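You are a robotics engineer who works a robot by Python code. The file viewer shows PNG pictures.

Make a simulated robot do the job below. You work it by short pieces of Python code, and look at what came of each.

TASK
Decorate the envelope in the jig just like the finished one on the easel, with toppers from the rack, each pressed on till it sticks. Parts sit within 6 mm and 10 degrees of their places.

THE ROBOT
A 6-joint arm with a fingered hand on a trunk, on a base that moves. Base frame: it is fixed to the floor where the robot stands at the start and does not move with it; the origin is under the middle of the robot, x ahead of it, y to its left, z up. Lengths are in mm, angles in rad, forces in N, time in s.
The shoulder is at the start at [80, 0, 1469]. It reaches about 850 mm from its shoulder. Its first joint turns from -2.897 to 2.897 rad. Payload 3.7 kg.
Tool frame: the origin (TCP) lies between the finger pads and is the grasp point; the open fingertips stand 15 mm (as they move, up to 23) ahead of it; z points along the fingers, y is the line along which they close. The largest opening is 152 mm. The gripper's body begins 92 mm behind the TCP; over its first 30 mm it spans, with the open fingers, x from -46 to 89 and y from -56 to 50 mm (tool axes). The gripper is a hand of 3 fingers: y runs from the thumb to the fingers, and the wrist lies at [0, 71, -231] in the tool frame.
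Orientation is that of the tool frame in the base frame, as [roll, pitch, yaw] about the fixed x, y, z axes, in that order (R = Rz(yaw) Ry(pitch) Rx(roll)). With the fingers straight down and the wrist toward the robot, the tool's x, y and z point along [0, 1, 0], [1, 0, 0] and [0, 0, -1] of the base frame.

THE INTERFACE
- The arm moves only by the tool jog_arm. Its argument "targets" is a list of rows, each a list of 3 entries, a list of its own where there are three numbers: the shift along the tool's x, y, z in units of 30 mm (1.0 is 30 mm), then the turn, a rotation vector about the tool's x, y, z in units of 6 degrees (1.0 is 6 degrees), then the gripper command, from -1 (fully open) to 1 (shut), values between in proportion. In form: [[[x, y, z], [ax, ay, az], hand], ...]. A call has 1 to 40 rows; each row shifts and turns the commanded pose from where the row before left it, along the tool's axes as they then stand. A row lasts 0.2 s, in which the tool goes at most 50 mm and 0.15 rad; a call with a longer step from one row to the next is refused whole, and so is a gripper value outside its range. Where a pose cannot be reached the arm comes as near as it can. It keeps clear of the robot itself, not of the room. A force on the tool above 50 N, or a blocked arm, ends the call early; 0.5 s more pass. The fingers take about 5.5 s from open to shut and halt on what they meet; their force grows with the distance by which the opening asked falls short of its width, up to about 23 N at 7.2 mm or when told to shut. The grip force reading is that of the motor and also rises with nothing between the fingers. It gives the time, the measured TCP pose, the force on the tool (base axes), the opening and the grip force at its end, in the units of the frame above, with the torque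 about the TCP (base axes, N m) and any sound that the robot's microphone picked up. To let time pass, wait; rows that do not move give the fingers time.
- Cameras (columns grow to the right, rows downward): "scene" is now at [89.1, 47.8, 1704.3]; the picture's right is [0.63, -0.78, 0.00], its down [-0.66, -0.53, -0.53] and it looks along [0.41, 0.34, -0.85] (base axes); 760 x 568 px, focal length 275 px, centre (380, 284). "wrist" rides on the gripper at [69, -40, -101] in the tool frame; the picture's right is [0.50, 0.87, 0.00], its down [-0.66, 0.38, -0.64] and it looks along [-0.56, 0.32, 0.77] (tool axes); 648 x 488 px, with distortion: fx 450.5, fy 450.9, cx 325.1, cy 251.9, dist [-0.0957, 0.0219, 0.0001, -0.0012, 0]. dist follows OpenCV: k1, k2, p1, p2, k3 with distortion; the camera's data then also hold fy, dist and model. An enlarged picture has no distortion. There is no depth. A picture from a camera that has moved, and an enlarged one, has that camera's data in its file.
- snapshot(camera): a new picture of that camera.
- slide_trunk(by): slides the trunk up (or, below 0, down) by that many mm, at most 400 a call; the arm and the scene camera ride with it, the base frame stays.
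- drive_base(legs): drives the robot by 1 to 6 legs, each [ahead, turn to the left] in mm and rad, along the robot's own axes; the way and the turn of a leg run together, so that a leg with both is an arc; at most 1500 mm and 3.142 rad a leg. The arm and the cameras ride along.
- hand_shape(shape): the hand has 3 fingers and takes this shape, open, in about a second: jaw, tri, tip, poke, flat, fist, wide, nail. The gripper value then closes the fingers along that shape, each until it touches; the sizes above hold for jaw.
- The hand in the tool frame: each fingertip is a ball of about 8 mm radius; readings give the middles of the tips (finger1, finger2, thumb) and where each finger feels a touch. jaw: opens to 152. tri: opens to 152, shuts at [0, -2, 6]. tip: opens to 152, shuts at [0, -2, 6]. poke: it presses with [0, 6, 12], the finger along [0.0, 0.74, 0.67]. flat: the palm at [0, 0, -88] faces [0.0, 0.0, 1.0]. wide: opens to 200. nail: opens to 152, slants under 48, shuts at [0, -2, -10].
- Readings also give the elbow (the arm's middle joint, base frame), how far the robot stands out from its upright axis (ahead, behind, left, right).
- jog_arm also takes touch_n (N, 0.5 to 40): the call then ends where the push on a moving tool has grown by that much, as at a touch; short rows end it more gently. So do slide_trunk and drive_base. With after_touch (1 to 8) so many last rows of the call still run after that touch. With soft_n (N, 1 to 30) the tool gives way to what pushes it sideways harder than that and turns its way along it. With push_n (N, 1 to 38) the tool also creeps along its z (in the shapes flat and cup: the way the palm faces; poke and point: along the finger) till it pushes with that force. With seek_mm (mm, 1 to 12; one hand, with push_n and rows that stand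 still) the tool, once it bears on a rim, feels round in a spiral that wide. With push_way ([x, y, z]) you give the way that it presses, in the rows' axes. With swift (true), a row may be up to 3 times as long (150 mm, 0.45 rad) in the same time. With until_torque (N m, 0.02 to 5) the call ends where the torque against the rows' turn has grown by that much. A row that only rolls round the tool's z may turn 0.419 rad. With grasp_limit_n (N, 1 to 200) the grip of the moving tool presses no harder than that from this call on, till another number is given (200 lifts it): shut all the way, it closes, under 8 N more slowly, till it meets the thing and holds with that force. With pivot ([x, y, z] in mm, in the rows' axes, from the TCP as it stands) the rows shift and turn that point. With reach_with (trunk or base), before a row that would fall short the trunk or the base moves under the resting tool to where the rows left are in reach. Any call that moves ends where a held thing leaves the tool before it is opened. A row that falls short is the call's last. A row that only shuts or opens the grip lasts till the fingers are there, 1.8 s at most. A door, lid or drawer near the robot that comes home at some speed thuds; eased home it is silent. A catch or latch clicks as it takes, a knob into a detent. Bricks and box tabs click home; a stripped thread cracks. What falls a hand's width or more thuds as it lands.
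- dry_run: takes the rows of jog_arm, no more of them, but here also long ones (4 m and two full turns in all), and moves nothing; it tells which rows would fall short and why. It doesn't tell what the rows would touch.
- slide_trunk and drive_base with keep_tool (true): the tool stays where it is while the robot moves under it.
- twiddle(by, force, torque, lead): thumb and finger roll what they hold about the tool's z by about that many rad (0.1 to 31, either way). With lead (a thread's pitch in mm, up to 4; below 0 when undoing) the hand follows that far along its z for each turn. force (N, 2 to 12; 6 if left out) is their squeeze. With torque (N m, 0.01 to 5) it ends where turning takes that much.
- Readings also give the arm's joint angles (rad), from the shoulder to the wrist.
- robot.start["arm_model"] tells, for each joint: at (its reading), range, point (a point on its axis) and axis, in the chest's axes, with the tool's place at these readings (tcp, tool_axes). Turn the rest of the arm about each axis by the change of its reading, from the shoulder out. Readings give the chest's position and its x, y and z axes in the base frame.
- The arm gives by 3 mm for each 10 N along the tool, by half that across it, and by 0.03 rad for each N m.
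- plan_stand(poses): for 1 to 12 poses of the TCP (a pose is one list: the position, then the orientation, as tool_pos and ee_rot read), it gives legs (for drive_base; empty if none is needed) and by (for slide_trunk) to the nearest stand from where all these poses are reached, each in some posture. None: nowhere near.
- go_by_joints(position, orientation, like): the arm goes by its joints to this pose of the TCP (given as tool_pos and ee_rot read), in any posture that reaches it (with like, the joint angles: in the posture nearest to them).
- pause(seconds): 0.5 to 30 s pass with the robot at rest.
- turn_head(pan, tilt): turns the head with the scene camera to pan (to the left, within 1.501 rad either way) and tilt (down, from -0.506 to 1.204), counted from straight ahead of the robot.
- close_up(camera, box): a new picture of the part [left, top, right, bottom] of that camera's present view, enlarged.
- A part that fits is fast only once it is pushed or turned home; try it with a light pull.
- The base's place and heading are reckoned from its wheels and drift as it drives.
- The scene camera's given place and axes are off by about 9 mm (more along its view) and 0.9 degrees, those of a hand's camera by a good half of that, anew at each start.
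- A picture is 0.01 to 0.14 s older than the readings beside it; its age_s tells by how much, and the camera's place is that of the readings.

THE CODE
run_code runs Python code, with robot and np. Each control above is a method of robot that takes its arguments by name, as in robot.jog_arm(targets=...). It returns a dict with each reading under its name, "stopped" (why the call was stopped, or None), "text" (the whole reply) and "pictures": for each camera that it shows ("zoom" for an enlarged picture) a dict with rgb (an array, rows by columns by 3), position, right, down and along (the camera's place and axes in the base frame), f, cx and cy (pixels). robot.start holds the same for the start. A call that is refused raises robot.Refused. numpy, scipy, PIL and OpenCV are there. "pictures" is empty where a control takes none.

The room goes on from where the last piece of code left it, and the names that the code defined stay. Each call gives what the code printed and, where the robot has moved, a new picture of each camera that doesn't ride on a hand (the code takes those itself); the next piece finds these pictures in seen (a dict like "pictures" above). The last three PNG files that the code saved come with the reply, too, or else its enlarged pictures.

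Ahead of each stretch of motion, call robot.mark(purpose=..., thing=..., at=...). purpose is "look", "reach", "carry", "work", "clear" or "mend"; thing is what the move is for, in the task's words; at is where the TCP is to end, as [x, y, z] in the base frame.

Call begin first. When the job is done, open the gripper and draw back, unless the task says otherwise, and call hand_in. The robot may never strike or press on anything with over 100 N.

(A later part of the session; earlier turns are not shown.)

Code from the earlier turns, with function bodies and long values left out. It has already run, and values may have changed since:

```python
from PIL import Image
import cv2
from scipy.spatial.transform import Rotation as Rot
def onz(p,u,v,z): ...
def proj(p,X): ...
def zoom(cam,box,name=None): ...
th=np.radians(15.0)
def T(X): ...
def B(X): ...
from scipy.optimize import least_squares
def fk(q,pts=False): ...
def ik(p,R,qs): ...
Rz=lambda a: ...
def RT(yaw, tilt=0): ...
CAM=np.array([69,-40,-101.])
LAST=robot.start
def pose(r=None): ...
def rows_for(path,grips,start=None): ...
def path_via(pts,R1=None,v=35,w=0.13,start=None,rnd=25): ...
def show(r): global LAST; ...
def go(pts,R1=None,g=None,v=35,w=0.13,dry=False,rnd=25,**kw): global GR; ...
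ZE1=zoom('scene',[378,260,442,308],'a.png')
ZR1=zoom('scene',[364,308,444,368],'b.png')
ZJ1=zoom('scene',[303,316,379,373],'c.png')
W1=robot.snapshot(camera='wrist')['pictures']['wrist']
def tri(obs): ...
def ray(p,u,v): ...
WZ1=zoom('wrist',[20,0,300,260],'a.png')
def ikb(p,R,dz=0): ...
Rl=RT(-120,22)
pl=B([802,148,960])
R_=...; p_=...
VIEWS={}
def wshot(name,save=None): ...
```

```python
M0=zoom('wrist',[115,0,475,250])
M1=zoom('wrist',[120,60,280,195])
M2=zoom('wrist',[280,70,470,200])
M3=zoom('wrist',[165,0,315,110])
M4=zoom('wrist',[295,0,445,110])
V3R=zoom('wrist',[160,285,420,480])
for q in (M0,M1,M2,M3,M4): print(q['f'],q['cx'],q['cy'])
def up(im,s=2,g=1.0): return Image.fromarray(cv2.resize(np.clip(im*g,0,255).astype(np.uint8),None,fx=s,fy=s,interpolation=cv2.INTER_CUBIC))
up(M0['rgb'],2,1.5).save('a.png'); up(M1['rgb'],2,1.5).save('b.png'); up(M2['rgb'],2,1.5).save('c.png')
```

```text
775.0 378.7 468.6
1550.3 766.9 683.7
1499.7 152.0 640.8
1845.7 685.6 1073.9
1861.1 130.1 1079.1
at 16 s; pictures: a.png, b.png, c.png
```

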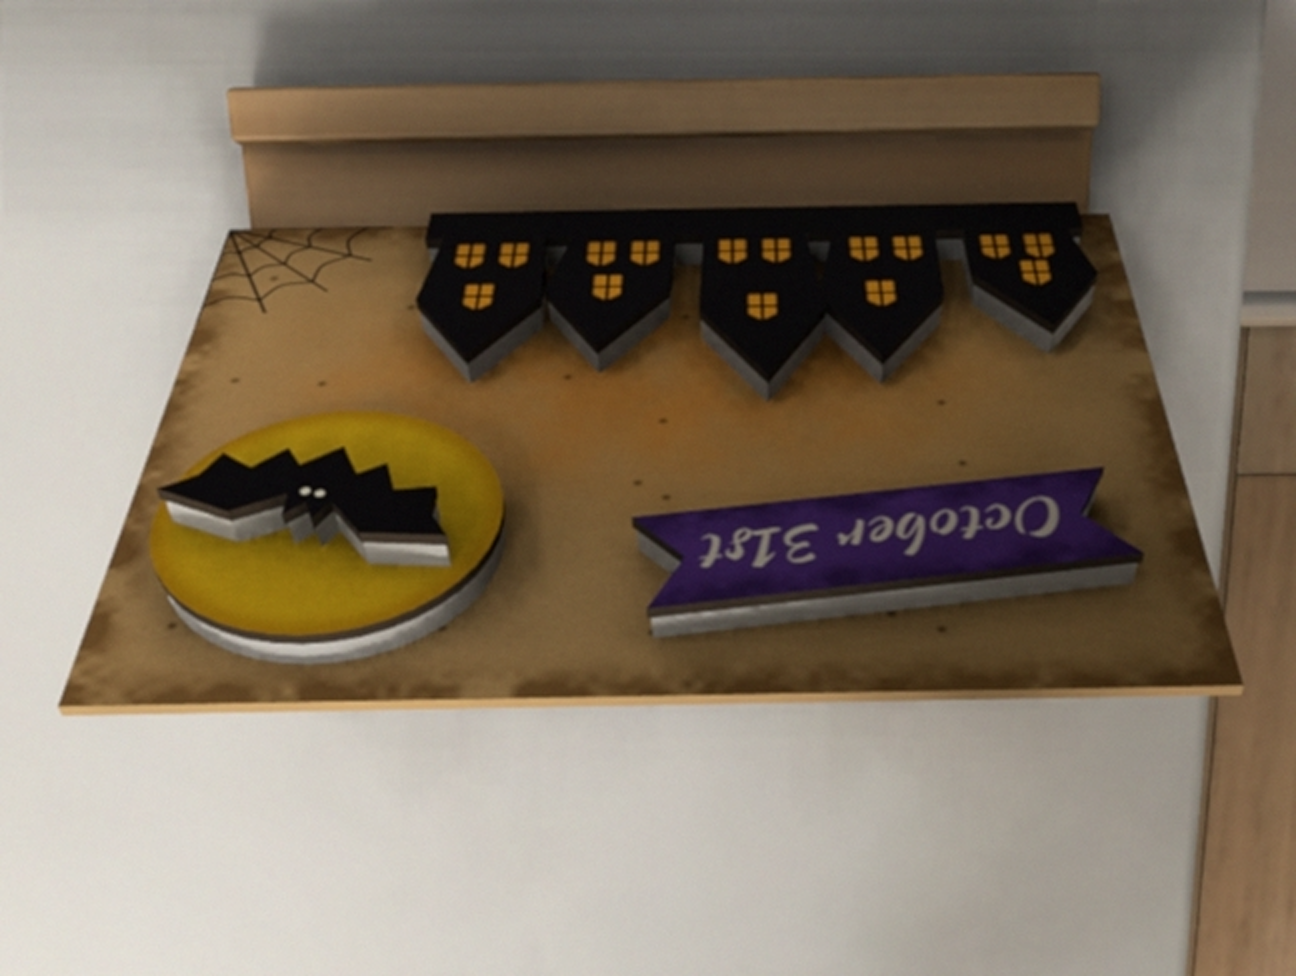

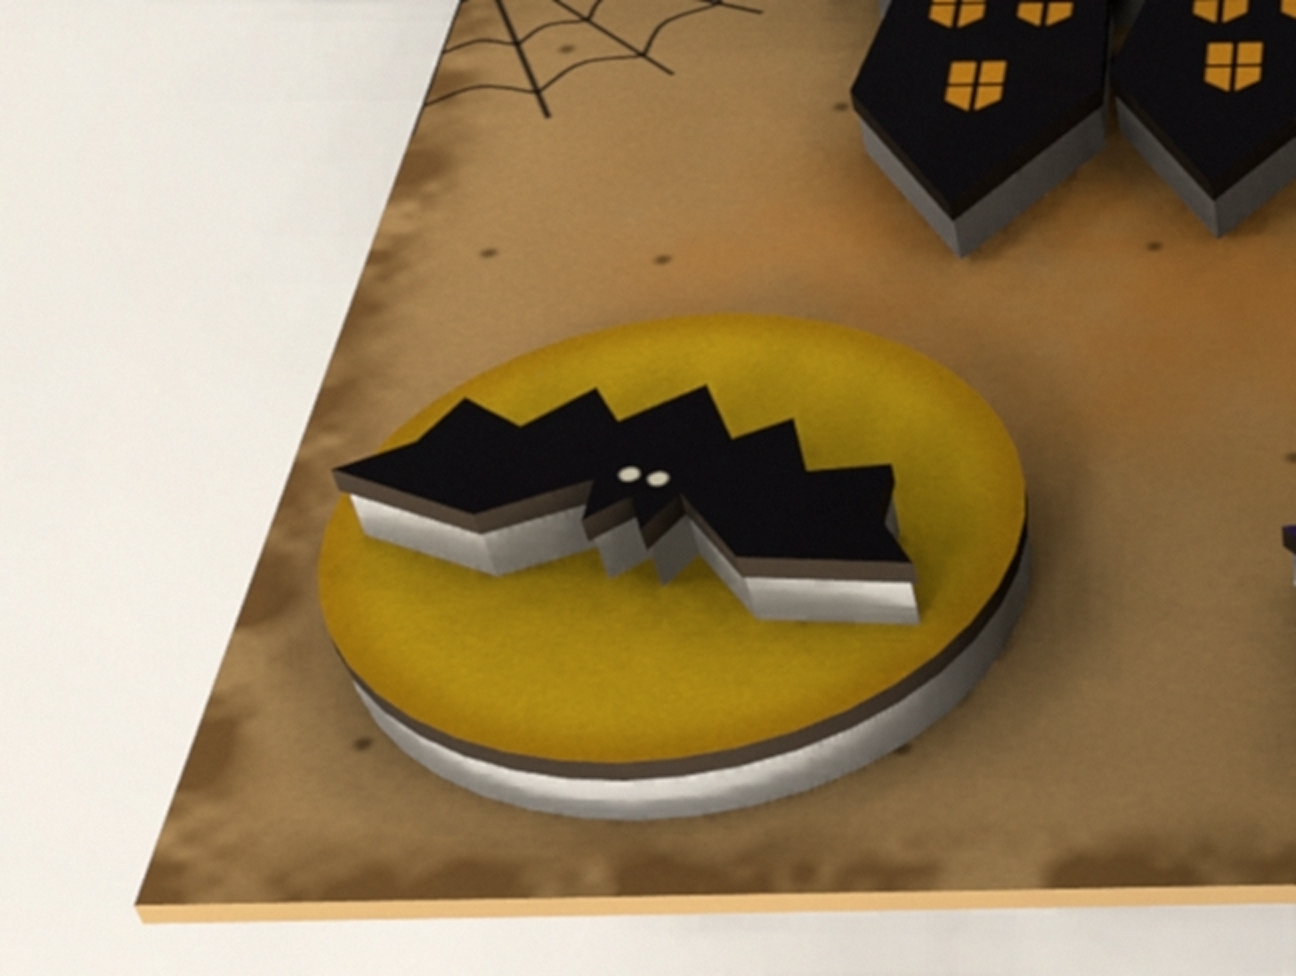

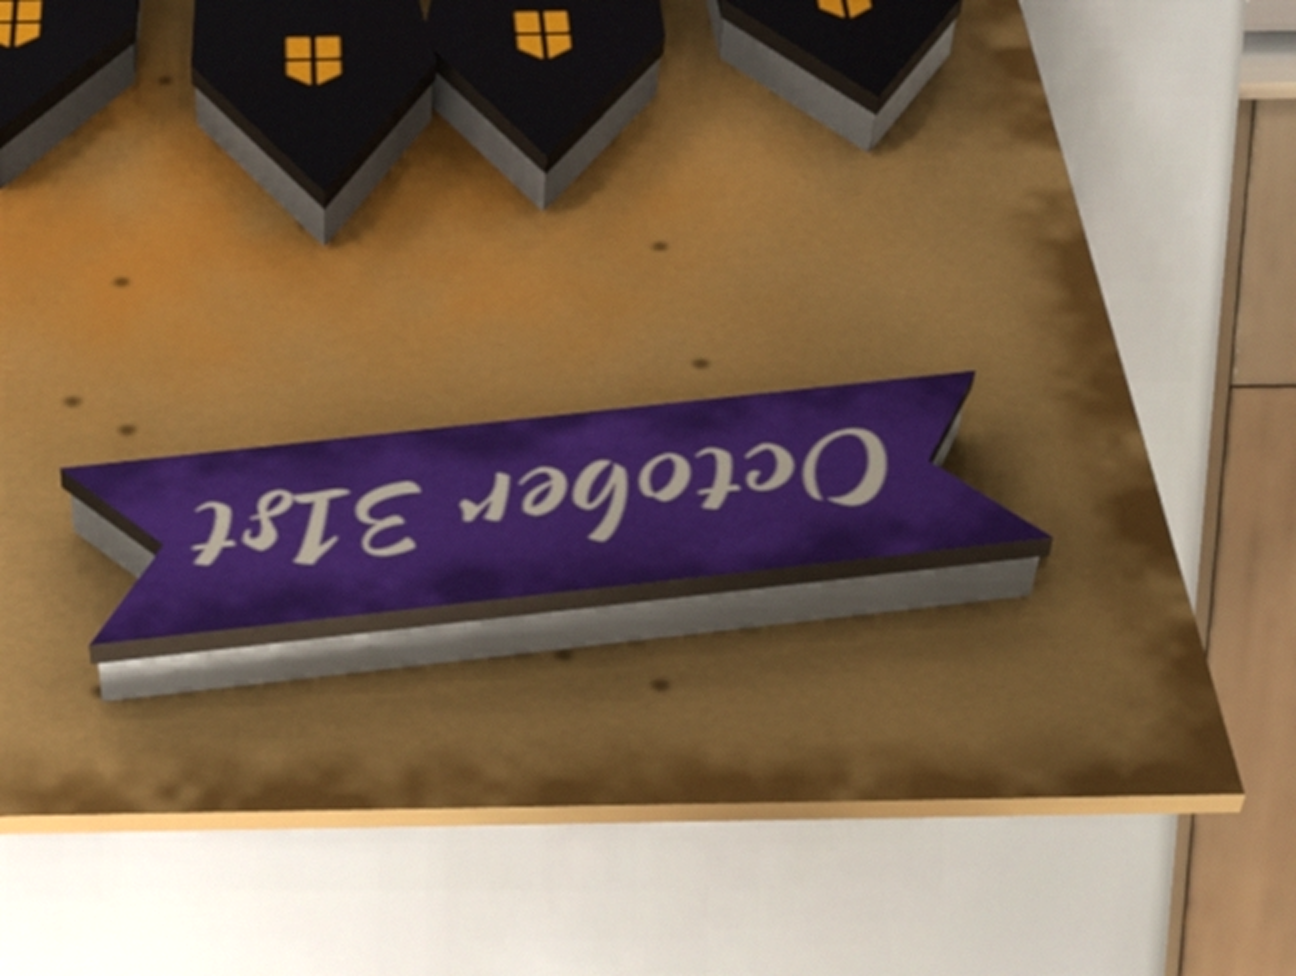

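```python
cor=(np.array([[231,229],[1109,214],[1241,685],[59,707]],float)+0.5)/2
EW=142.0
def envpts(h): return np.array([[EW/2,-h/2,0],[-EW/2,-h/2,0],[-EW/2,h/2,0],[EW/2,h/2,0]])
Re0=np.array([B([0,1,0]),B([-0.574,0,0.819]),B([0.819,0,0.574])]).T
def f(x):
    R=Rot.from_rotvec(x[:3]).as_matrix()@Re0
    return (proj(M0,envpts(x[6])@R.T+x[3:6])-cor).ravel()
s=least_squares(f,np.r_[0,0,0,B([834,148,871]),108]); print(s.fun,s.x[6],T(s.x[3:6]))
Re=Rot.from_rotvec(s.x[:3]).as_matrix()@Re0; Ce=s.x[3:6]; EH=s.x[6]; print([T(c) for c in Re.T])
def onenv(p,U,V,h):
    d=Re.T@ray(p,(U+.5)/2,(V+.5)/2); o=Re.T@(p['position']-Ce); return (o+d*(h-o[2])/d[2])
for h in (4,5,6):
    print(h,'ban',onenv(M2,91,645,h),onenv(M2,103,699,0),onenv(M2,1051,536,h),onenv(M2,1030,594,0),'roof',onenv(M2,326,187,h),onenv(M2,326,245,0))
def rect(p,fn,xr,yr,s=7):
    xs=np.arange(xr[0],xr[1],1/s); ys=np.arange(yr[1],yr[0],-1/s); X,Y=np.meshgrid(xs,ys)
    uv=proj(p,fn(X,Y)).astype(np.float32)-0.5
    return cv2.remap(p['rgb'],uv[...,0],uv[...,1],cv2.INTER_CUBIC)
def grid(im,xr,yr,s=7,st=10):
    im=im.copy(); ov=im.copy()
    for x in range(int(np.ceil(xr[0]/st))*st,int(xr[1])+1,st):
        u=int(round((x-xr[0])*s)); cv2.line(ov,(u,0),(u,im.shape[0]),(0,255,255),1); cv2.putText(im,str(x),(u+2,12),0,0.4,(255,0,0),1); cv2.putText(ov,str(x),(u+2,12),0,0.4,(255,0,0),1)
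    for y in range(int(np.ceil(yr[0]/st))*st,int(yr[1])+1,st):
        v=int(round((yr[1]-y)*s)); cv2.line(ov,(0,v),(im.shape[1],v),(0,255,255),1); cv2.putText(im,str(y),(2,v-2),0,0.4,(255,0,0),1); cv2.putText(ov,str(y),(2,v-2),0,0.4,(255,0,0),1)
    return cv2.addWeighted(im,0.7,ov,0.3,0)
for h,nm in ((0,'a'),(5,'b'),(10,'c')):
    im=rect(M0,lambda X,Y:np.stack([X,Y,0*X+h],-1)@Re.T+Ce,(-80,80),(-60,60))
    Image.fromarray(grid(np.clip(im*1.7,0,255).astype(np.uint8),(-80,80),(-60,60))).save(nm+'.png')
```

```text
[-0.08  0.33 -0.13 -0.33  0.09  0.34  0.06 -0.34] 108.0895624453458 [840.26 160.37 853.75]
[array([-0.02,  1.  ,  0.  ]), array([-0.58, -0.01,  0.82]), array([0.82, 0.01, 0.58])]
4 ban [ 0.35 42.92  4.  ] [-0.16 43.52  0.  ] [-61.7   34.09   4.  ] [-60.92  35.03   0.  ] roof [-15.29  -6.1    4.  ] [-15.24  -4.87   0.  ]
5 ban [ 0.24 44.06  5.  ] [-0.16 43.52  0.  ] [-61.32  35.29   5.  ] [-60.92  35.03   0.  ] roof [-15.27  -4.58   5.  ] [-15.24  -4.87   0.  ]
6 ban [ 0.14 45.2   6.  ] [-0.16 43.52  0.  ] [-60.94  36.5    6.  ] [-60.92  35.03   0.  ] roof [-15.25  -3.06   6.  ] [-15.24  -4.87   0.  ]
at 16 s; pictures: a.png, b.png, c.png
```

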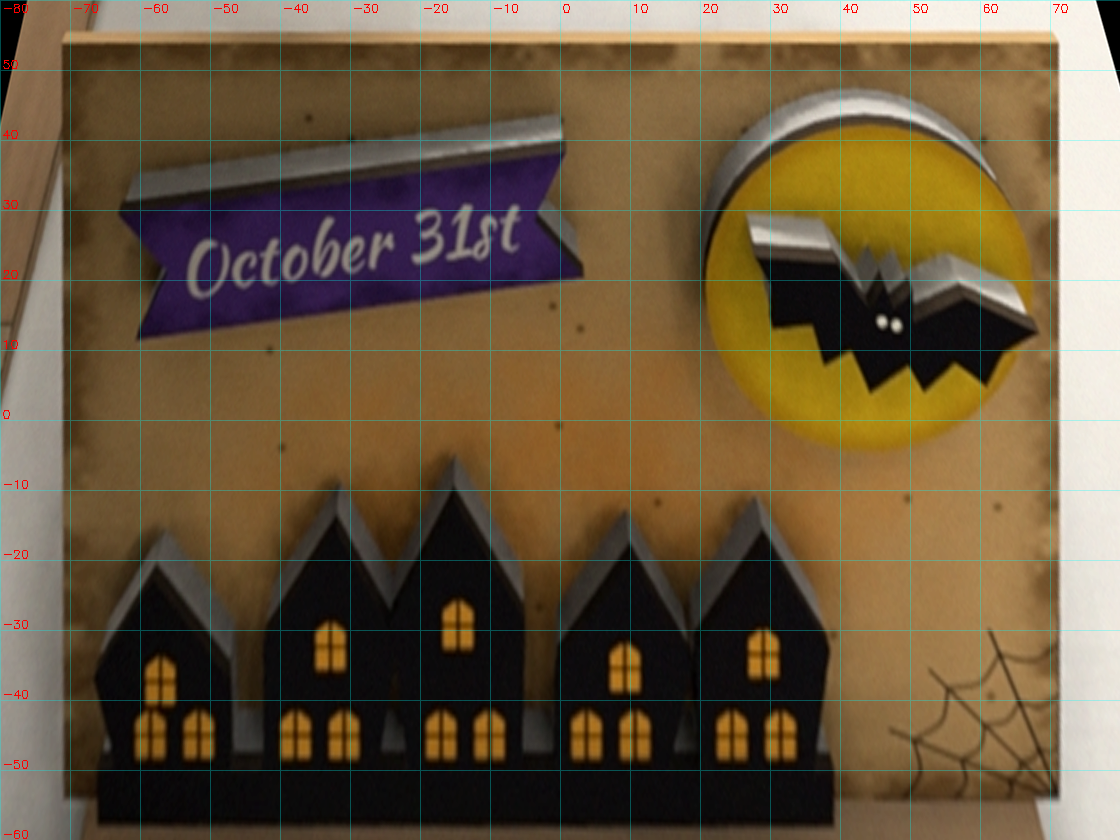

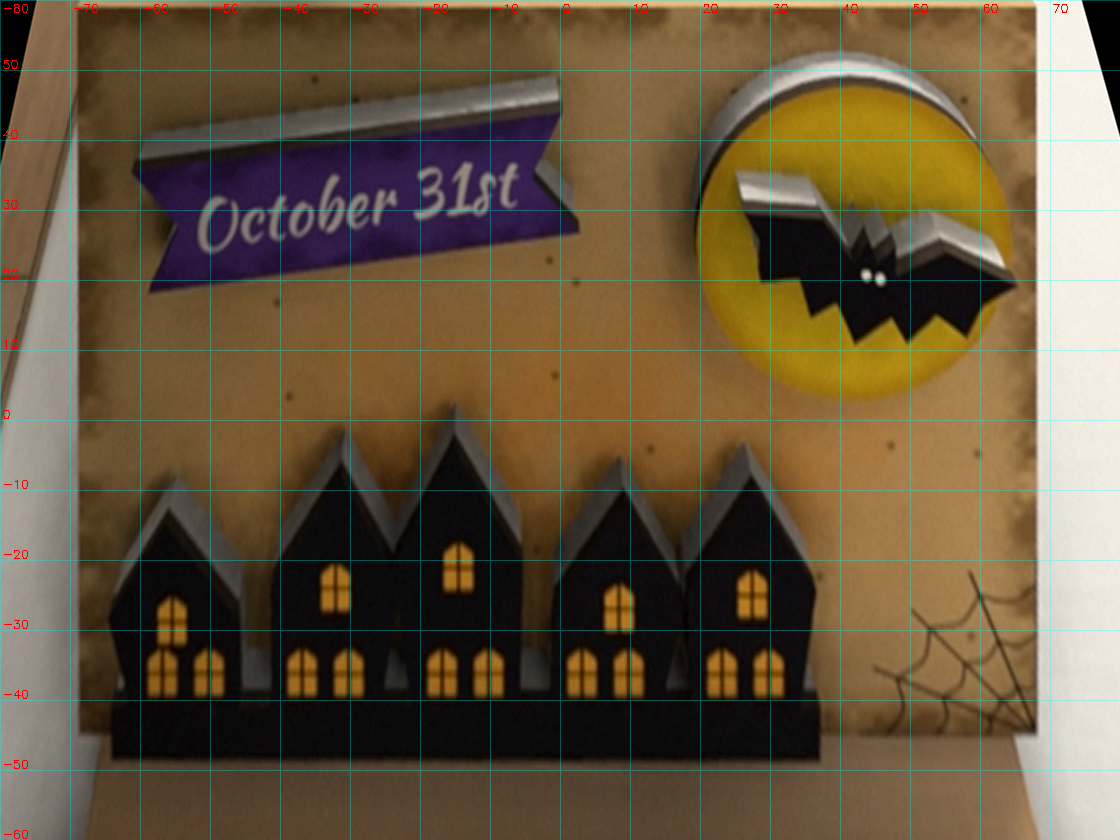

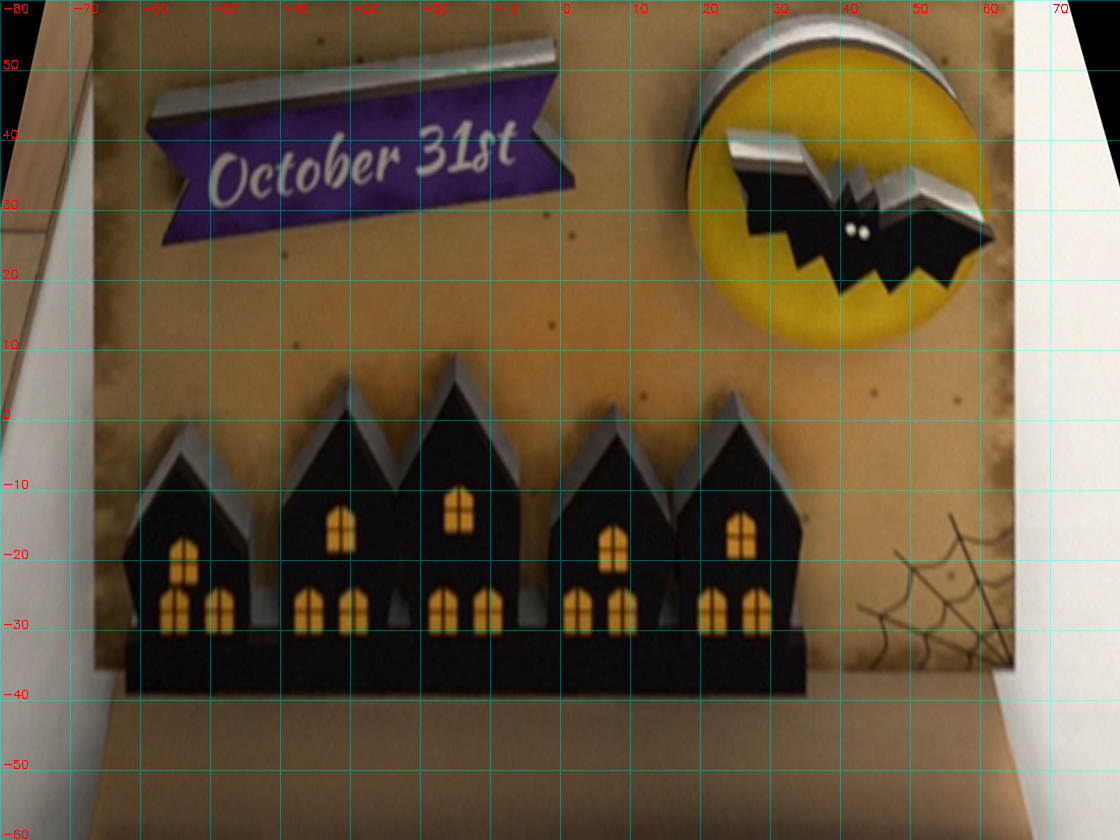

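```python
def mosaic(name,f=900.):
    V=VIEWS[name]; Wd,Hd=1400,1060; acc=np.zeros((Hd,Wd,3),np.float32); ws=np.zeros((Hd,Wd),np.float32)
    U,Vv=np.meshgrid(np.arange(Wd)+.5,np.arange(Hd)+.5); x=(U-Wd/2)/f; y=(Vv-Hd/2)/f
    for t in V['tiles']:
        u=(x*t['f']+t['cx']-.5).astype(np.float32); v=(y*t['f']+t['cy']-.5).astype(np.float32); h,w=t['rgb'].shape[:2]
        wt=np.clip(np.minimum(u,w-1-u),0,None)*np.clip(np.minimum(v,h-1-v),0,None)
        acc+=cv2.remap(t['rgb'],u,v,cv2.INTER_CUBIC)*wt[...,None]; ws+=wt
    m={k:V['W'][k] for k in ('position','right','down','along')}; m.update(f=f,cx=Wd/2,cy=Hd/2,rgb=np.clip(acc/np.maximum(ws,1e-6)[...,None],0,255).astype(np.uint8))
    V['m']=m; return m
for k in VIEWS: mosaic(k)
RTB=Rz(th)
def top(p,c,ha,hb,s=7):  # top view about table point c: up = toward wall, right = -b
    return rect(p,lambda X,Y:np.stack([c[0]+Y,c[1]-X,0*X+c[2]],-1)@RTB.T,(-hb,hb),(-ha,ha),s)
ims=[top(p,[620,165,835],100,100,3) for p in (ZR1,VIEWS['v1']['m'],VIEWS['v2']['m'],VIEWS['v3']['m'])]
Image.fromarray(np.vstack([np.hstack([grid(i,(-100,100),(-100,100),3,20) for i in ims[:2]]),np.hstack([grid(i,(-100,100),(-100,100),3,20) for i in ims[2:]])])).save('a.png')
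Image.fromarray(VIEWS['v2']['m']['rgb']).save('b.png')
```

```text
at 16 s; pictures: a.png, b.png
```

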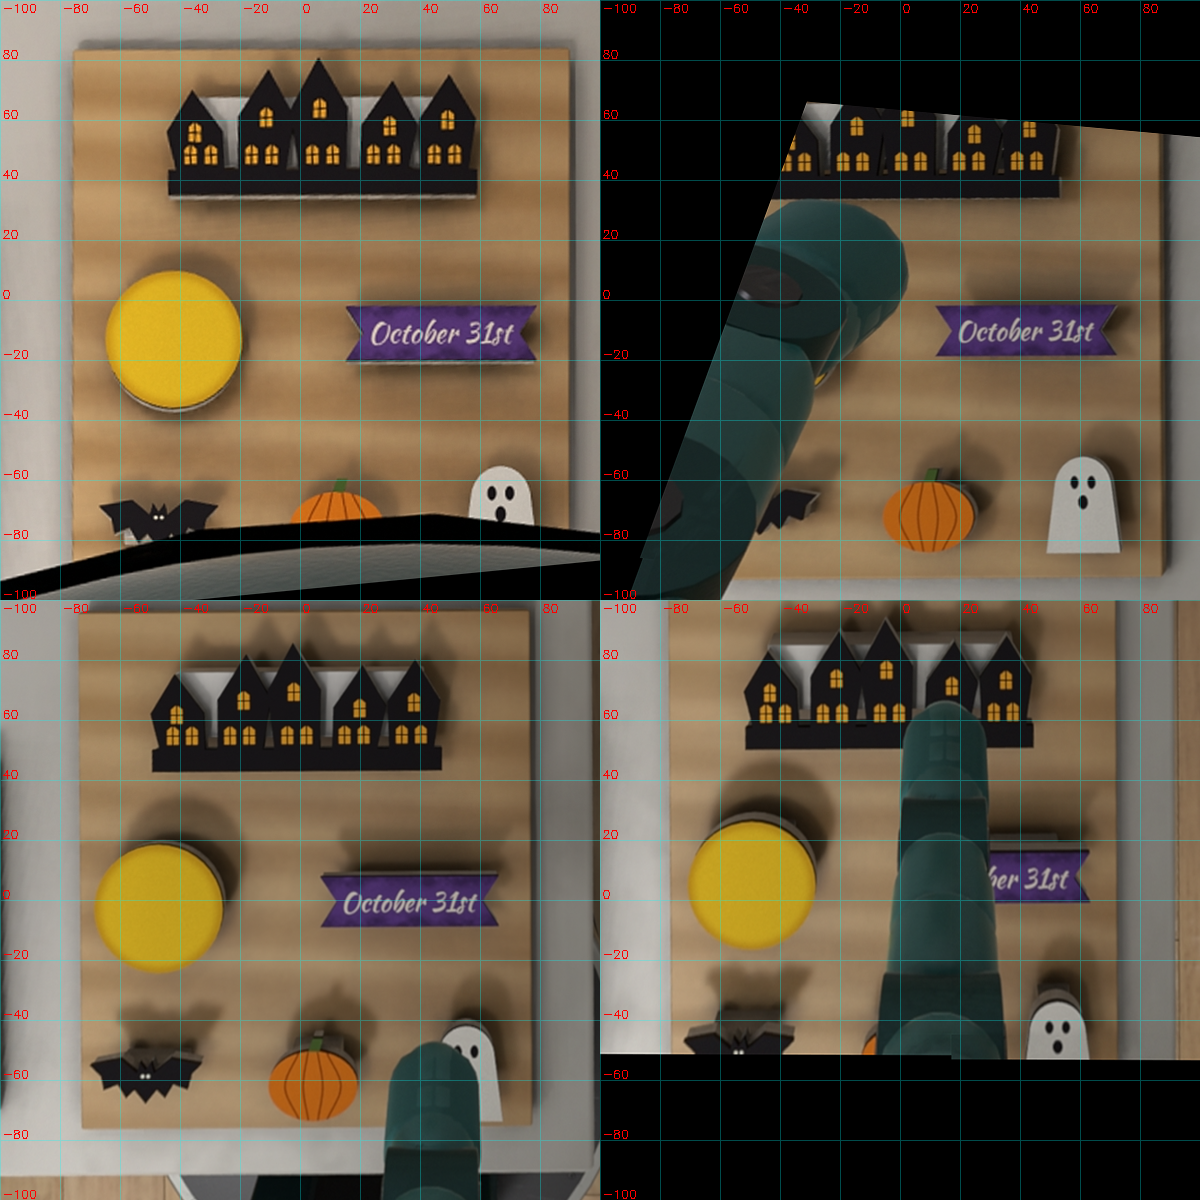

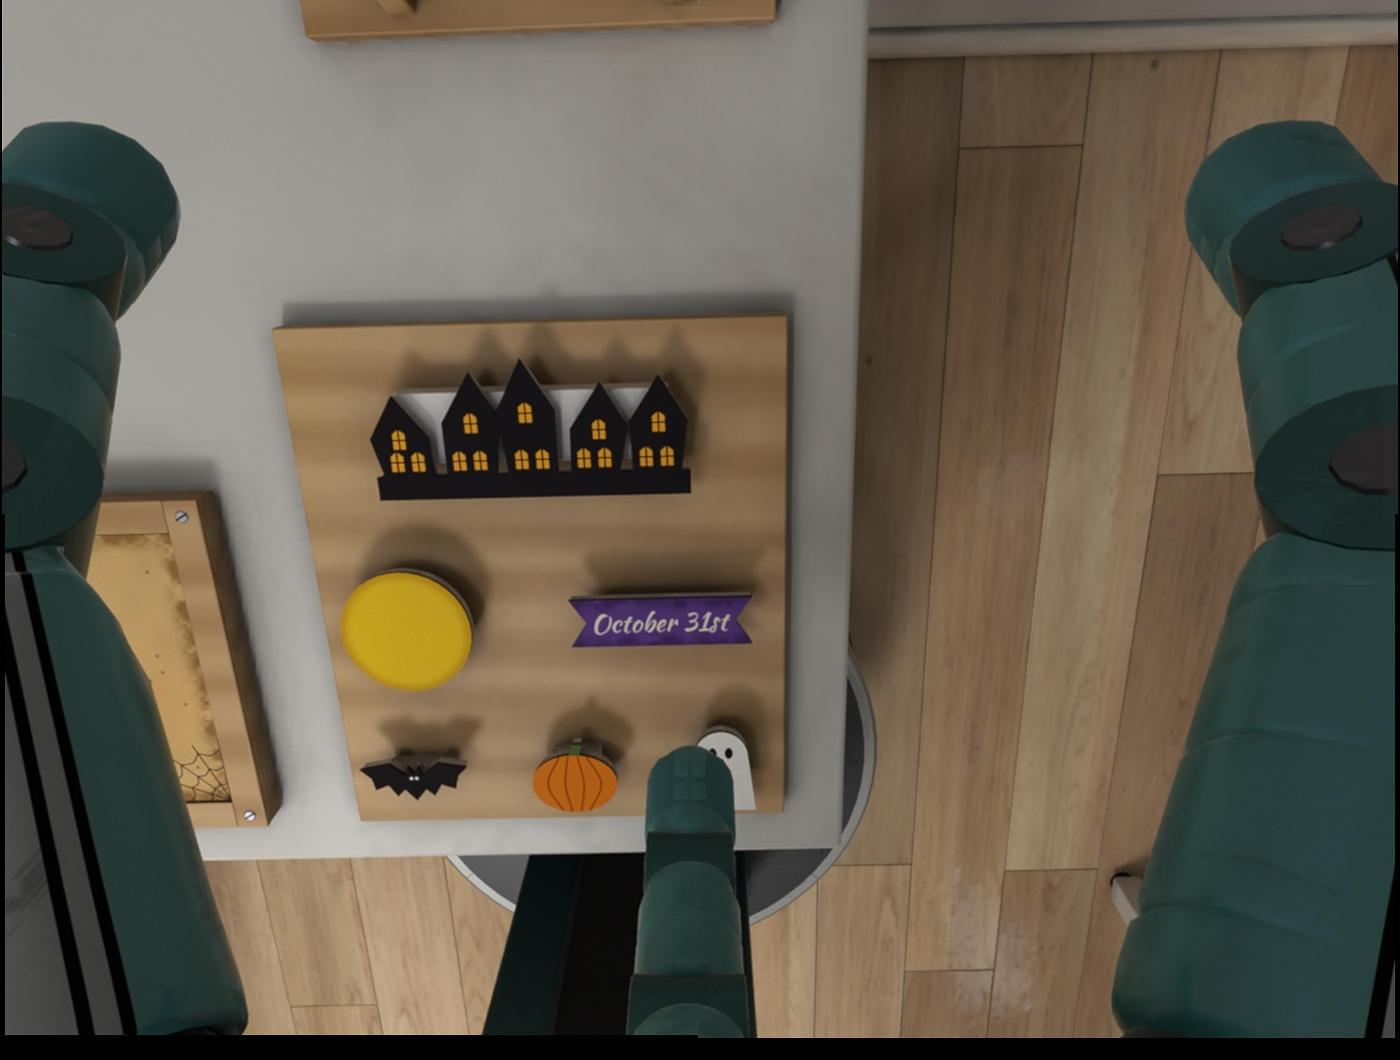

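```python
def gray(im): return cv2.cvtColor(im,cv2.COLOR_RGB2GRAY).astype(np.float32)
def match(pr,cr,pt,ct,h=6,sr=25,s=6):
    a=gray(top(pr,cr,h,h,s)); b=gray(top(pt,ct,h+sr,h+sr,s))
    m=cv2.matchTemplate(b,a,cv2.TM_CCOEFF_NORMED); _,mx,_,(i,j)=cv2.minMaxLoc(m)
    def sub(l,c,r): return 0.5*(l-r)/(l-2*c+r) if (l-2*c+r)!=0 else 0
    di=sub(*m[j,i-1:i+2]) if 0<i<m.shape[1]-1 else 0; dj=sub(*m[j-1:j+2,i]) if 0<j<m.shape[0]-1 else 0
    X=(i+di)/s-sr; Y=sr-(j+dj)/s
    return proj(pt,B([ct[0]+Y,ct[1]-X,ct[2]])),mx,(X,Y)
FE={'w1':(-35,55.5),'w2':(-11.3,61),'w3':(6.7,64),'w4':(30,58),'w5':(49.3,60),'hBL':(-43.7,36),'hBR':(58.7,36),'O':(29,-11),'31':(63,-11),'bat':(-47,-71),'gh':(67,-64),'stem':(13.5,-63)}
OBS=[]; P3={}
for k,(X,Y) in FE.items():
    uv=proj(ZR1,B([620+Y,165-X,835])); c=T(onz(ZR1,*uv,817)); P3[k]=c
    OBS.append((k,'s1',ZR1,uv))
    for vn in ('v1','v2','v3'):
        m=VIEWS[vn]['m']; uv2,sc,d=match(ZR1,c,m,c+[-8,9,0],h=5 if k in('bat','stem') else 8,sr=9)
        print(k,vn,round(sc,2),np.array(d))
        if sc>0.75: OBS.append((k,vn,m,uv2))
```

```text
w1 v1 0.58 [-3.77  0.52]
w1 v2 0.94 [-3.29  1.34]
w1 v3 0.92 [-3.66  2.12]
w2 v1 0.91 [-4.26  0.37]
w2 v2 0.93 [-3.71  1.16]
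w2 v3 0.94 [-4.19  2.01]
w3 v1 0.84 [-4.57  0.29]
w3 v2 0.96 [-4.11  1.19]
w3 v3 0.98 [-4.53  2.  ]
w4 v1 0.83 [-4.8   0.48]
w4 v2 0.96 [-4.49  1.46]
w4 v3 0.83 [-5.02  2.5 ]
w5 v1 0.68 [-5.14  0.42]
w5 v2 0.97 [-4.94  1.39]
w5 v3 0.92 [-5.42  2.33]
hBL v1 0.55 [9.  1.3]
hBL v2 0.96 [-2.91  2.23]
hBL v3 0.95 [-3.27  3.08]
hBR v1 0.89 [-4.58  1.43]
hBR v2 0.94 [-5.13  2.52]
hBR v3 0.93 [-5.7  3.4]
O v1 0.98 [-4.19  1.52]
O v2 0.98 [-4.03  2.78]
O v3 0.3 [9.   4.15]
31 v1 0.98 [-4.72  1.63]
31 v2 0.97 [-4.76  2.86]
31 v3 0.97 [-5.2   3.81]
bat v1 0.58 [8.66 4.89]
bat v2 0.69 [-2.18  3.68]
bat v3 0.69 [-2.58  4.46]
gh v1 0.98 [-4.32  2.49]
gh v2 0.52 [-4.45  4.12]
gh v3 0.96 [-4.93  4.96]
stem v1 0.86 [-3.37  2.29]
stem v2 0.76 [-3.34  3.83]
stem v3 0.59 [1.17 9.  ]
at 16 s; pictures: none, as the robot has not moved
```

```python
def corr(p,x):
    R=np.array([p['right'],p['down'],p['along']]).T; q=dict(p)
    q['position']=np.array(p['position'])+R@x[:3]; R=R@Rot.from_rotvec(x[3:6]/1000).as_matrix()
    q['right'],q['down'],q['along']=R.T; return q
m2=VIEWS['v2']['m']
OBS+=[('sFR','s1',ZJ1,np.array([633.5,131.5])),('sFR','v2',m2,np.array([182,517.5])),('sNR','s1',ZJ1,np.array([586.5,484.5])),('sNR','v2',m2,np.array([250,816.])),
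      ('sFL','s1',ZJ1,np.array([186.5,92.5])),('sNL','s1',ZJ1,np.array([106.5,438.5]))]
for k,_,p,uv in OBS[-6:]: P3[k]=T(onz(p,*uv,805))
GROUP={k:'top' for k in FE}; GROUP.update({k:'scr' for k in ('sFR','sNR','sFL','sNL')})
TIPOBS=[]
def ba(verbose=True):
    global XW,XS,XV,ZG
    ks=sorted({o[0] for o in OBS}); vs=sorted({o[1] for o in OBS if o[1][0]=='v'}); gs=sorted({GROUP[k] for k in ks})
    def un(x):
        i=12; xv={v:x[i+6*j:i+6*j+6] for j,v in enumerate(vs)}; i+=6*len(vs); zg=dict(zip(gs,x[i:i+len(gs)])); i+=len(gs)
        return x[:6],x[6:12],xv,zg,{k:np.r_[x[i+2*j:i+2*j+2],zg[GROUP[k]]] for j,k in enumerate(ks)}
    def f(x):
        xw,xs,xv,zg,P=un(x); r=[]; C={}
        for k,v,p,uv in OBS:
            if id(p) not in C: C[id(p)]=corr(p,xs if v[0]=='s' else xw+xv[v])
            r.append((proj(C[id(p)],B(P[k]))-uv)/0.6)
        for v,X,uv in TIPOBS: r.append((proj(corr(VIEWS[v]['m'],xw),X)-uv)/3)
        r+=[xw/[3,3,3,6,6,6],xs/[6,6,10,12,12,12]]+[xv[v]/[.4,.4,.4,1.5,1.5,1.5] for v in vs]
        return np.concatenate(r)
    x0=np.r_[np.zeros(12+6*len(vs)),[np.mean([P3[k][2] for k in ks if GROUP[k]==g]) for g in gs],np.concatenate([P3[k][:2] for k in ks])]
    s=least_squares(f,x0,loss='soft_l1',f_scale=2); XW,XS,XV,ZG,P=un(s.x); P3.update(P)
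    sd=un(np.sqrt(np.diag(np.linalg.inv(s.jac.T@s.jac))))
    print('rms',np.sqrt(np.mean(s.fun[:2*len(OBS)]**2))*.6,'XW',XW,'+-',sd[0],'XS',XS); print({k:(round(ZG[k],1),round(sd[3][k],1)) for k in ZG})
    if verbose:
        for k in ks: print(k,P[k],sd[4][k])
    print('big',[(o[0],o[1],(s.fun[2*i:2*i+2]*.6).round(1)) for i,o in enumerate(OBS) if np.abs(s.fun[2*i:2*i+2]).max()>3],'tips',s.fun[2*len(OBS):2*len(OBS)+2*len(TIPOBS)]*3)
ba()
cz=corr(ZJ1,XS); E4=[T(onz(cz,u,v,ZG['scr']-2)) for u,v in [(201,111),(613,147),(569,463),(131,422)]]; print(E4)
print(T(onz(corr(ZE1,XS),659,181,ZG['scr']-8)))
```

```text
rms 0.26614646675392645 XW [-0.02 -0.94 -1.36 -0.75  2.24  0.82] +- [2.83 2.89 2.96 2.25 3.02 2.88] XS [ -2.19   6.08   5.55  -0.28 -11.49  -0.68]
{'scr': (np.float64(805.6), np.float64(3.5)), 'top': (np.float64(815.0), np.float64(3.4))}
31 [610.36 113.25 815.02] [2.87 2.88 3.4 ]
O [610.28 147.64 815.02] [2.85 2.85 3.4 ]
bat [549.29 224.18 815.02] [2.82 2.8  3.4 ]
gh [556.75 108.81 815.02] [2.88 2.89 3.4 ]
hBL [658.1  221.51 815.02] [2.83 2.83 3.4 ]
hBR [658.39 117.93 815.02] [2.87 2.89 3.4 ]
sFL [648.5  455.23 805.62] [2.87 2.93 3.49]
sFR [649.53 295.86 805.62] [2.81 2.81 3.49]
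sNL [524.45 454.56 805.62] [2.85 2.93 3.49]
sNR [525.29 295.13 805.62] [2.83 2.8  3.49]
stem [557.61 162.9  815.02] [2.85 2.84 3.4 ]
w1 [677.45 212.88 815.02] [2.83 2.84 3.4 ]
w2 [683.03 188.94 815.02] [2.84 2.85 3.4 ]
w3 [686.09 170.75 815.02] [2.85 2.86 3.4 ]
w4 [680.17 147.12 815.02] [2.86 2.87 3.4 ]
w5 [682.18 127.59 815.02] [2.88 2.89 3.4 ]
big [] tips []
[array([642.84, 449.21, 803.62]), array([643.82, 302.6 , 803.62]), array([532.28, 302.08, 803.62]), array([531.18, 448.39, 803.62])]
[907.16  61.88 797.62]
at 16 s; pictures: none, as the robot has not moved
```

```python
G=lambda w:float(np.clip(1-w/76,-1,1))
L=lambda X:[round(float(x),1) for x in B(X)]
robot.mark(purpose='reach',thing='houses topper',at=L([685,170,820]))
go([B([715,165,935]),B([685,170,855])],RT(-120),g=G(86),v=20,rnd=50)
wshot('v4'); m=mosaic('v4'); Image.fromarray(m['rgb']).save('a.png')
zoom('scene',[350,270,470,370],'b.png');
```

```text
t 18.9 stopped None T [684.39 168.72 855.9 ] rot [-3.135, -0.003, -0.265] F [-0.1, -0.5, -0.1] w 86.3 ff 0.1 tips [[43.3, 25.7, 5.7], [-43.5, 25.1, 6.1], [-0.1, -51.9, 7.0]]
   {"joints allow a turn about the tool's z of": [0.873, -0.873]}
at 19 s; pictures: scene, a.png, b.png
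```

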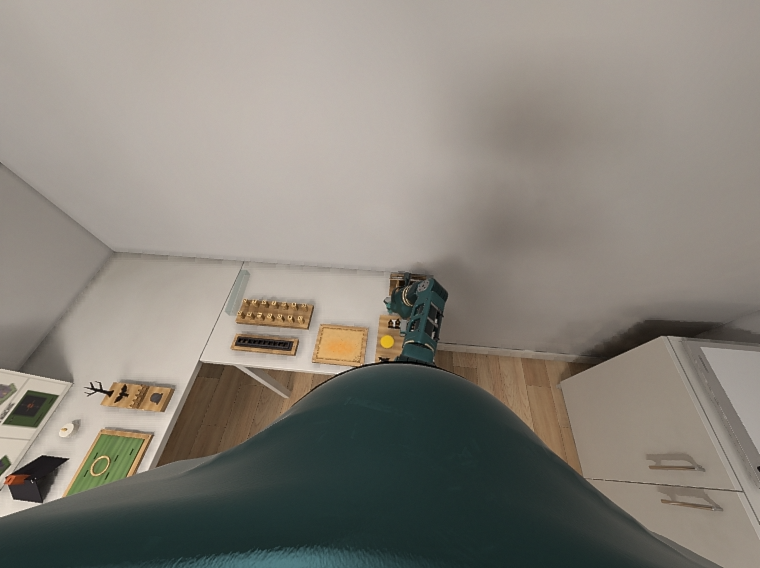

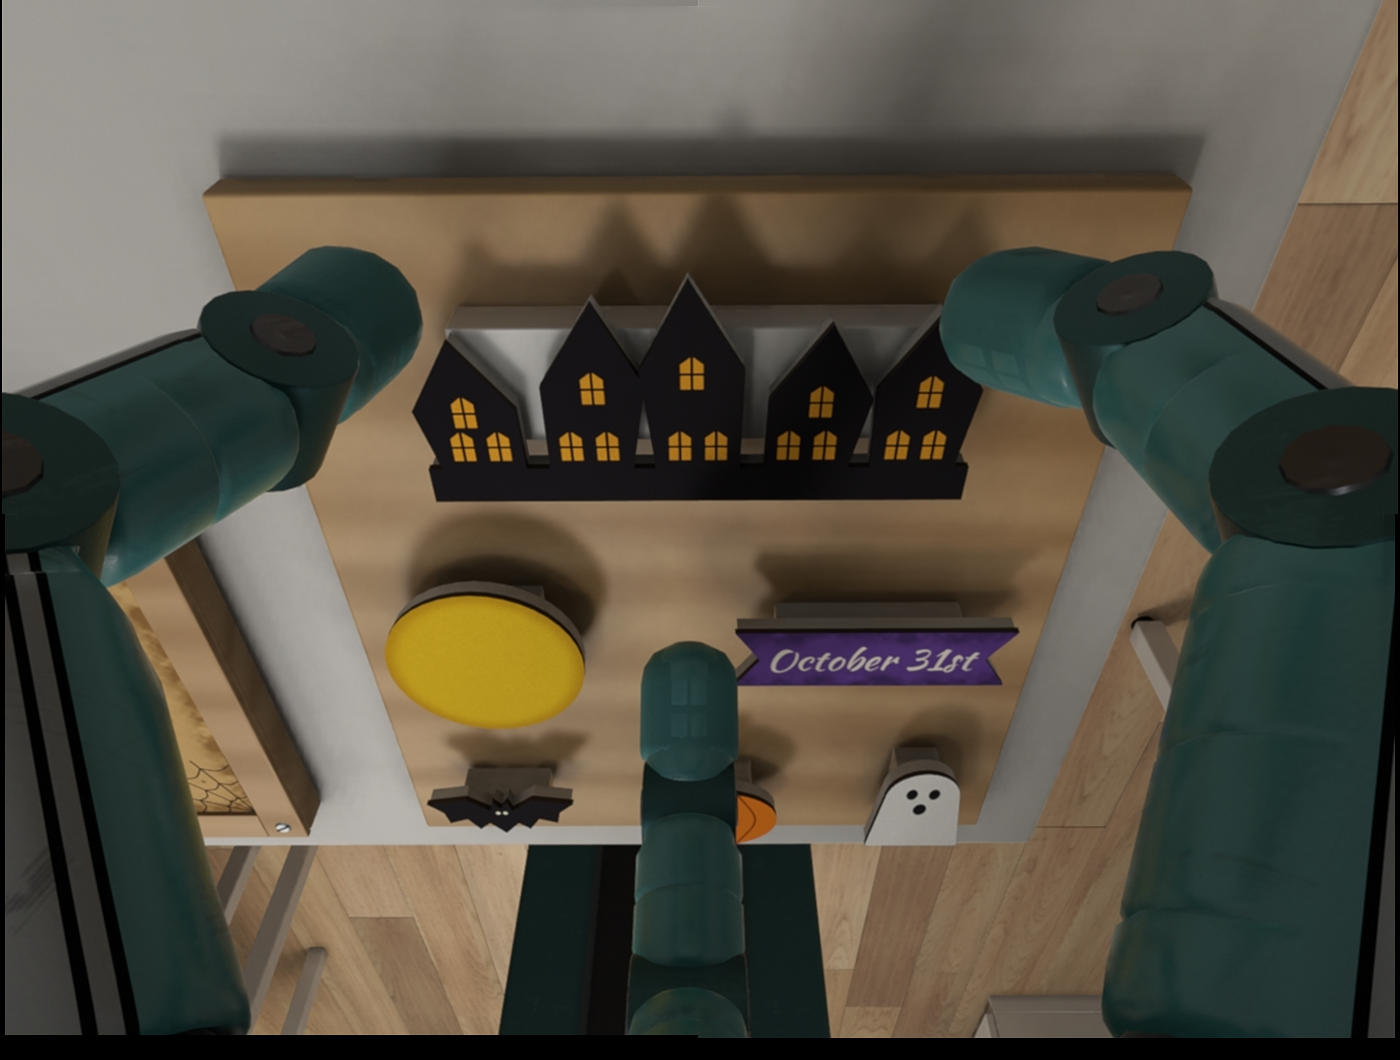

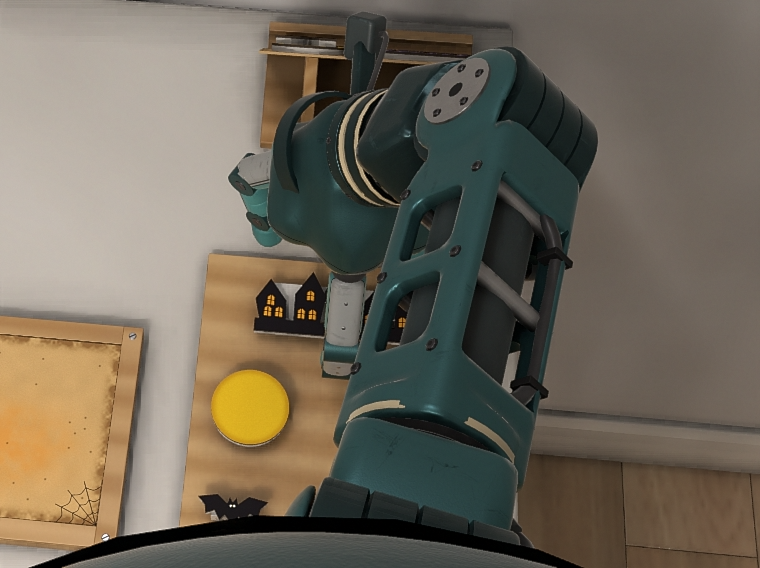

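```python
def cam(v): return corr(VIEWS[v]['m'],XW+XV.get(v,0))
def addview(v,keys,ref='v2',thr=0.8,sr=6):
    for k in keys:
        rv=cam(ref) if ref[0]=='v' else corr(ZJ1,XS)
        uv,sc,d=match(rv,P3[k],cam(v),P3[k],h=4,sr=sr); print(k,round(sc,2),np.array(d),end='; ')
        if sc>thr: OBS.append((k,v,VIEWS[v]['m'],uv))
    print()
addview('v4',['w1','w2','w3','w4','w5','hBL','hBR','O','31','sNR'])
OBS.append(('bat','v4',VIEWS['v4']['m'],np.array([502.2,813.3]))); OBS.append(('bat','v2',m2,np.array([414.3,779])))
OBS[:]=[o for o in OBS if not(o[0]=='bat' and o[1]=='s1')]+[('bat','s1',ZR1,np.array([192.3,483.8]))]
ba()
def tipsov(v,rad=9):
    c=cam(v); im=np.clip(c['rgb']*1.5,0,255).astype(np.uint8); p_,R_=pose(VIEWS[v]['r'])
    for t in VIEWS[v]['r']['fingertips']:
        X=p_+R_@np.array(t); d=X-c['position']; d/=np.linalg.norm(d); e1=np.cross(d,[0,0,1]); e1/=np.linalg.norm(e1); e2=np.cross(d,e1)
        an=np.linspace(0,2*np.pi,60)[:,None]; cv2.polylines(im,[proj(c,X+rad*(np.cos(an)*e1+np.sin(an)*e2)).round().astype(np.int32)],True,(255,0,0),1)
    return im
Image.fromarray(tipsov('v4')).save('a.png')
Image.fromarray(grid(top(cam('v4'),[620,170,ZG['top']],100,100,5),(-100,100),(-100,100),5)).save('b.png')
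```

```text
w1 0.98 [-0.39 -3.17]; w2 0.97 [-0.13 -3.09]; w3 0.97 [ 0.06 -3.04]; w4 0.98 [ 0.29 -3.06]; w5 0.98 [ 0.47 -3.03]; hBL 0.99 [-0.5  -3.41]; hBR 0.99 [ 0.55 -3.25]; O 0.98 [ 0.25 -3.55]; 31 0.99 [ 0.48 -3.43]; sNR 0.95 [-0.99 -4.46]; 
rms 0.25661263872450546 XW [ 0.39 -0.39 -6.99 -2.21  1.91  1.07] +- [2.79 1.79 1.8  1.64 2.08 2.56] XS [-3.64  3.11  2.62  0.79 -9.3  -1.01]
{'scr': (np.float64(812.1), np.float64(1.8)), 'top': (np.float64(821.4), np.float64(1.8))}
31 [611.53 112.96 821.4 ] [1.71 2.8  1.78]
O [611.45 147.27 821.4 ] [1.7  2.77 1.78]
bat [549.   223.82 821.4 ] [1.64 2.72 1.78]
gh [557.96 108.56 821.4 ] [1.66 2.8  1.78]
hBL [659.12 220.98 821.4 ] [1.76 2.73 1.78]
hBR [659.43 117.58 821.4 ] [1.78 2.8  1.78]
sFL [649.57 454.01 812.14] [1.92 2.79 1.8 ]
sFR [650.61 295.1  812.14] [1.77 2.71 1.8 ]
sNL [525.82 453.42 812.14] [1.77 2.76 1.8 ]
sNR [526.58 294.47 812.14] [1.64 2.69 1.8 ]
stem [558.86 162.55 821.4 ] [1.63 2.76 1.78]
w1 [678.48 212.34 821.4 ] [1.79 2.74 1.78]
w2 [684.05 188.43 821.4 ] [1.79 2.75 1.78]
w3 [687.1  170.28 821.4 ] [1.8  2.77 1.78]
w4 [681.19 146.7  821.4 ] [1.8  2.78 1.78]
w5 [683.21 127.21 821.4 ] [1.81 2.8  1.78]
big [] tips []
at 19 s; pictures: a.png, b.png
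```

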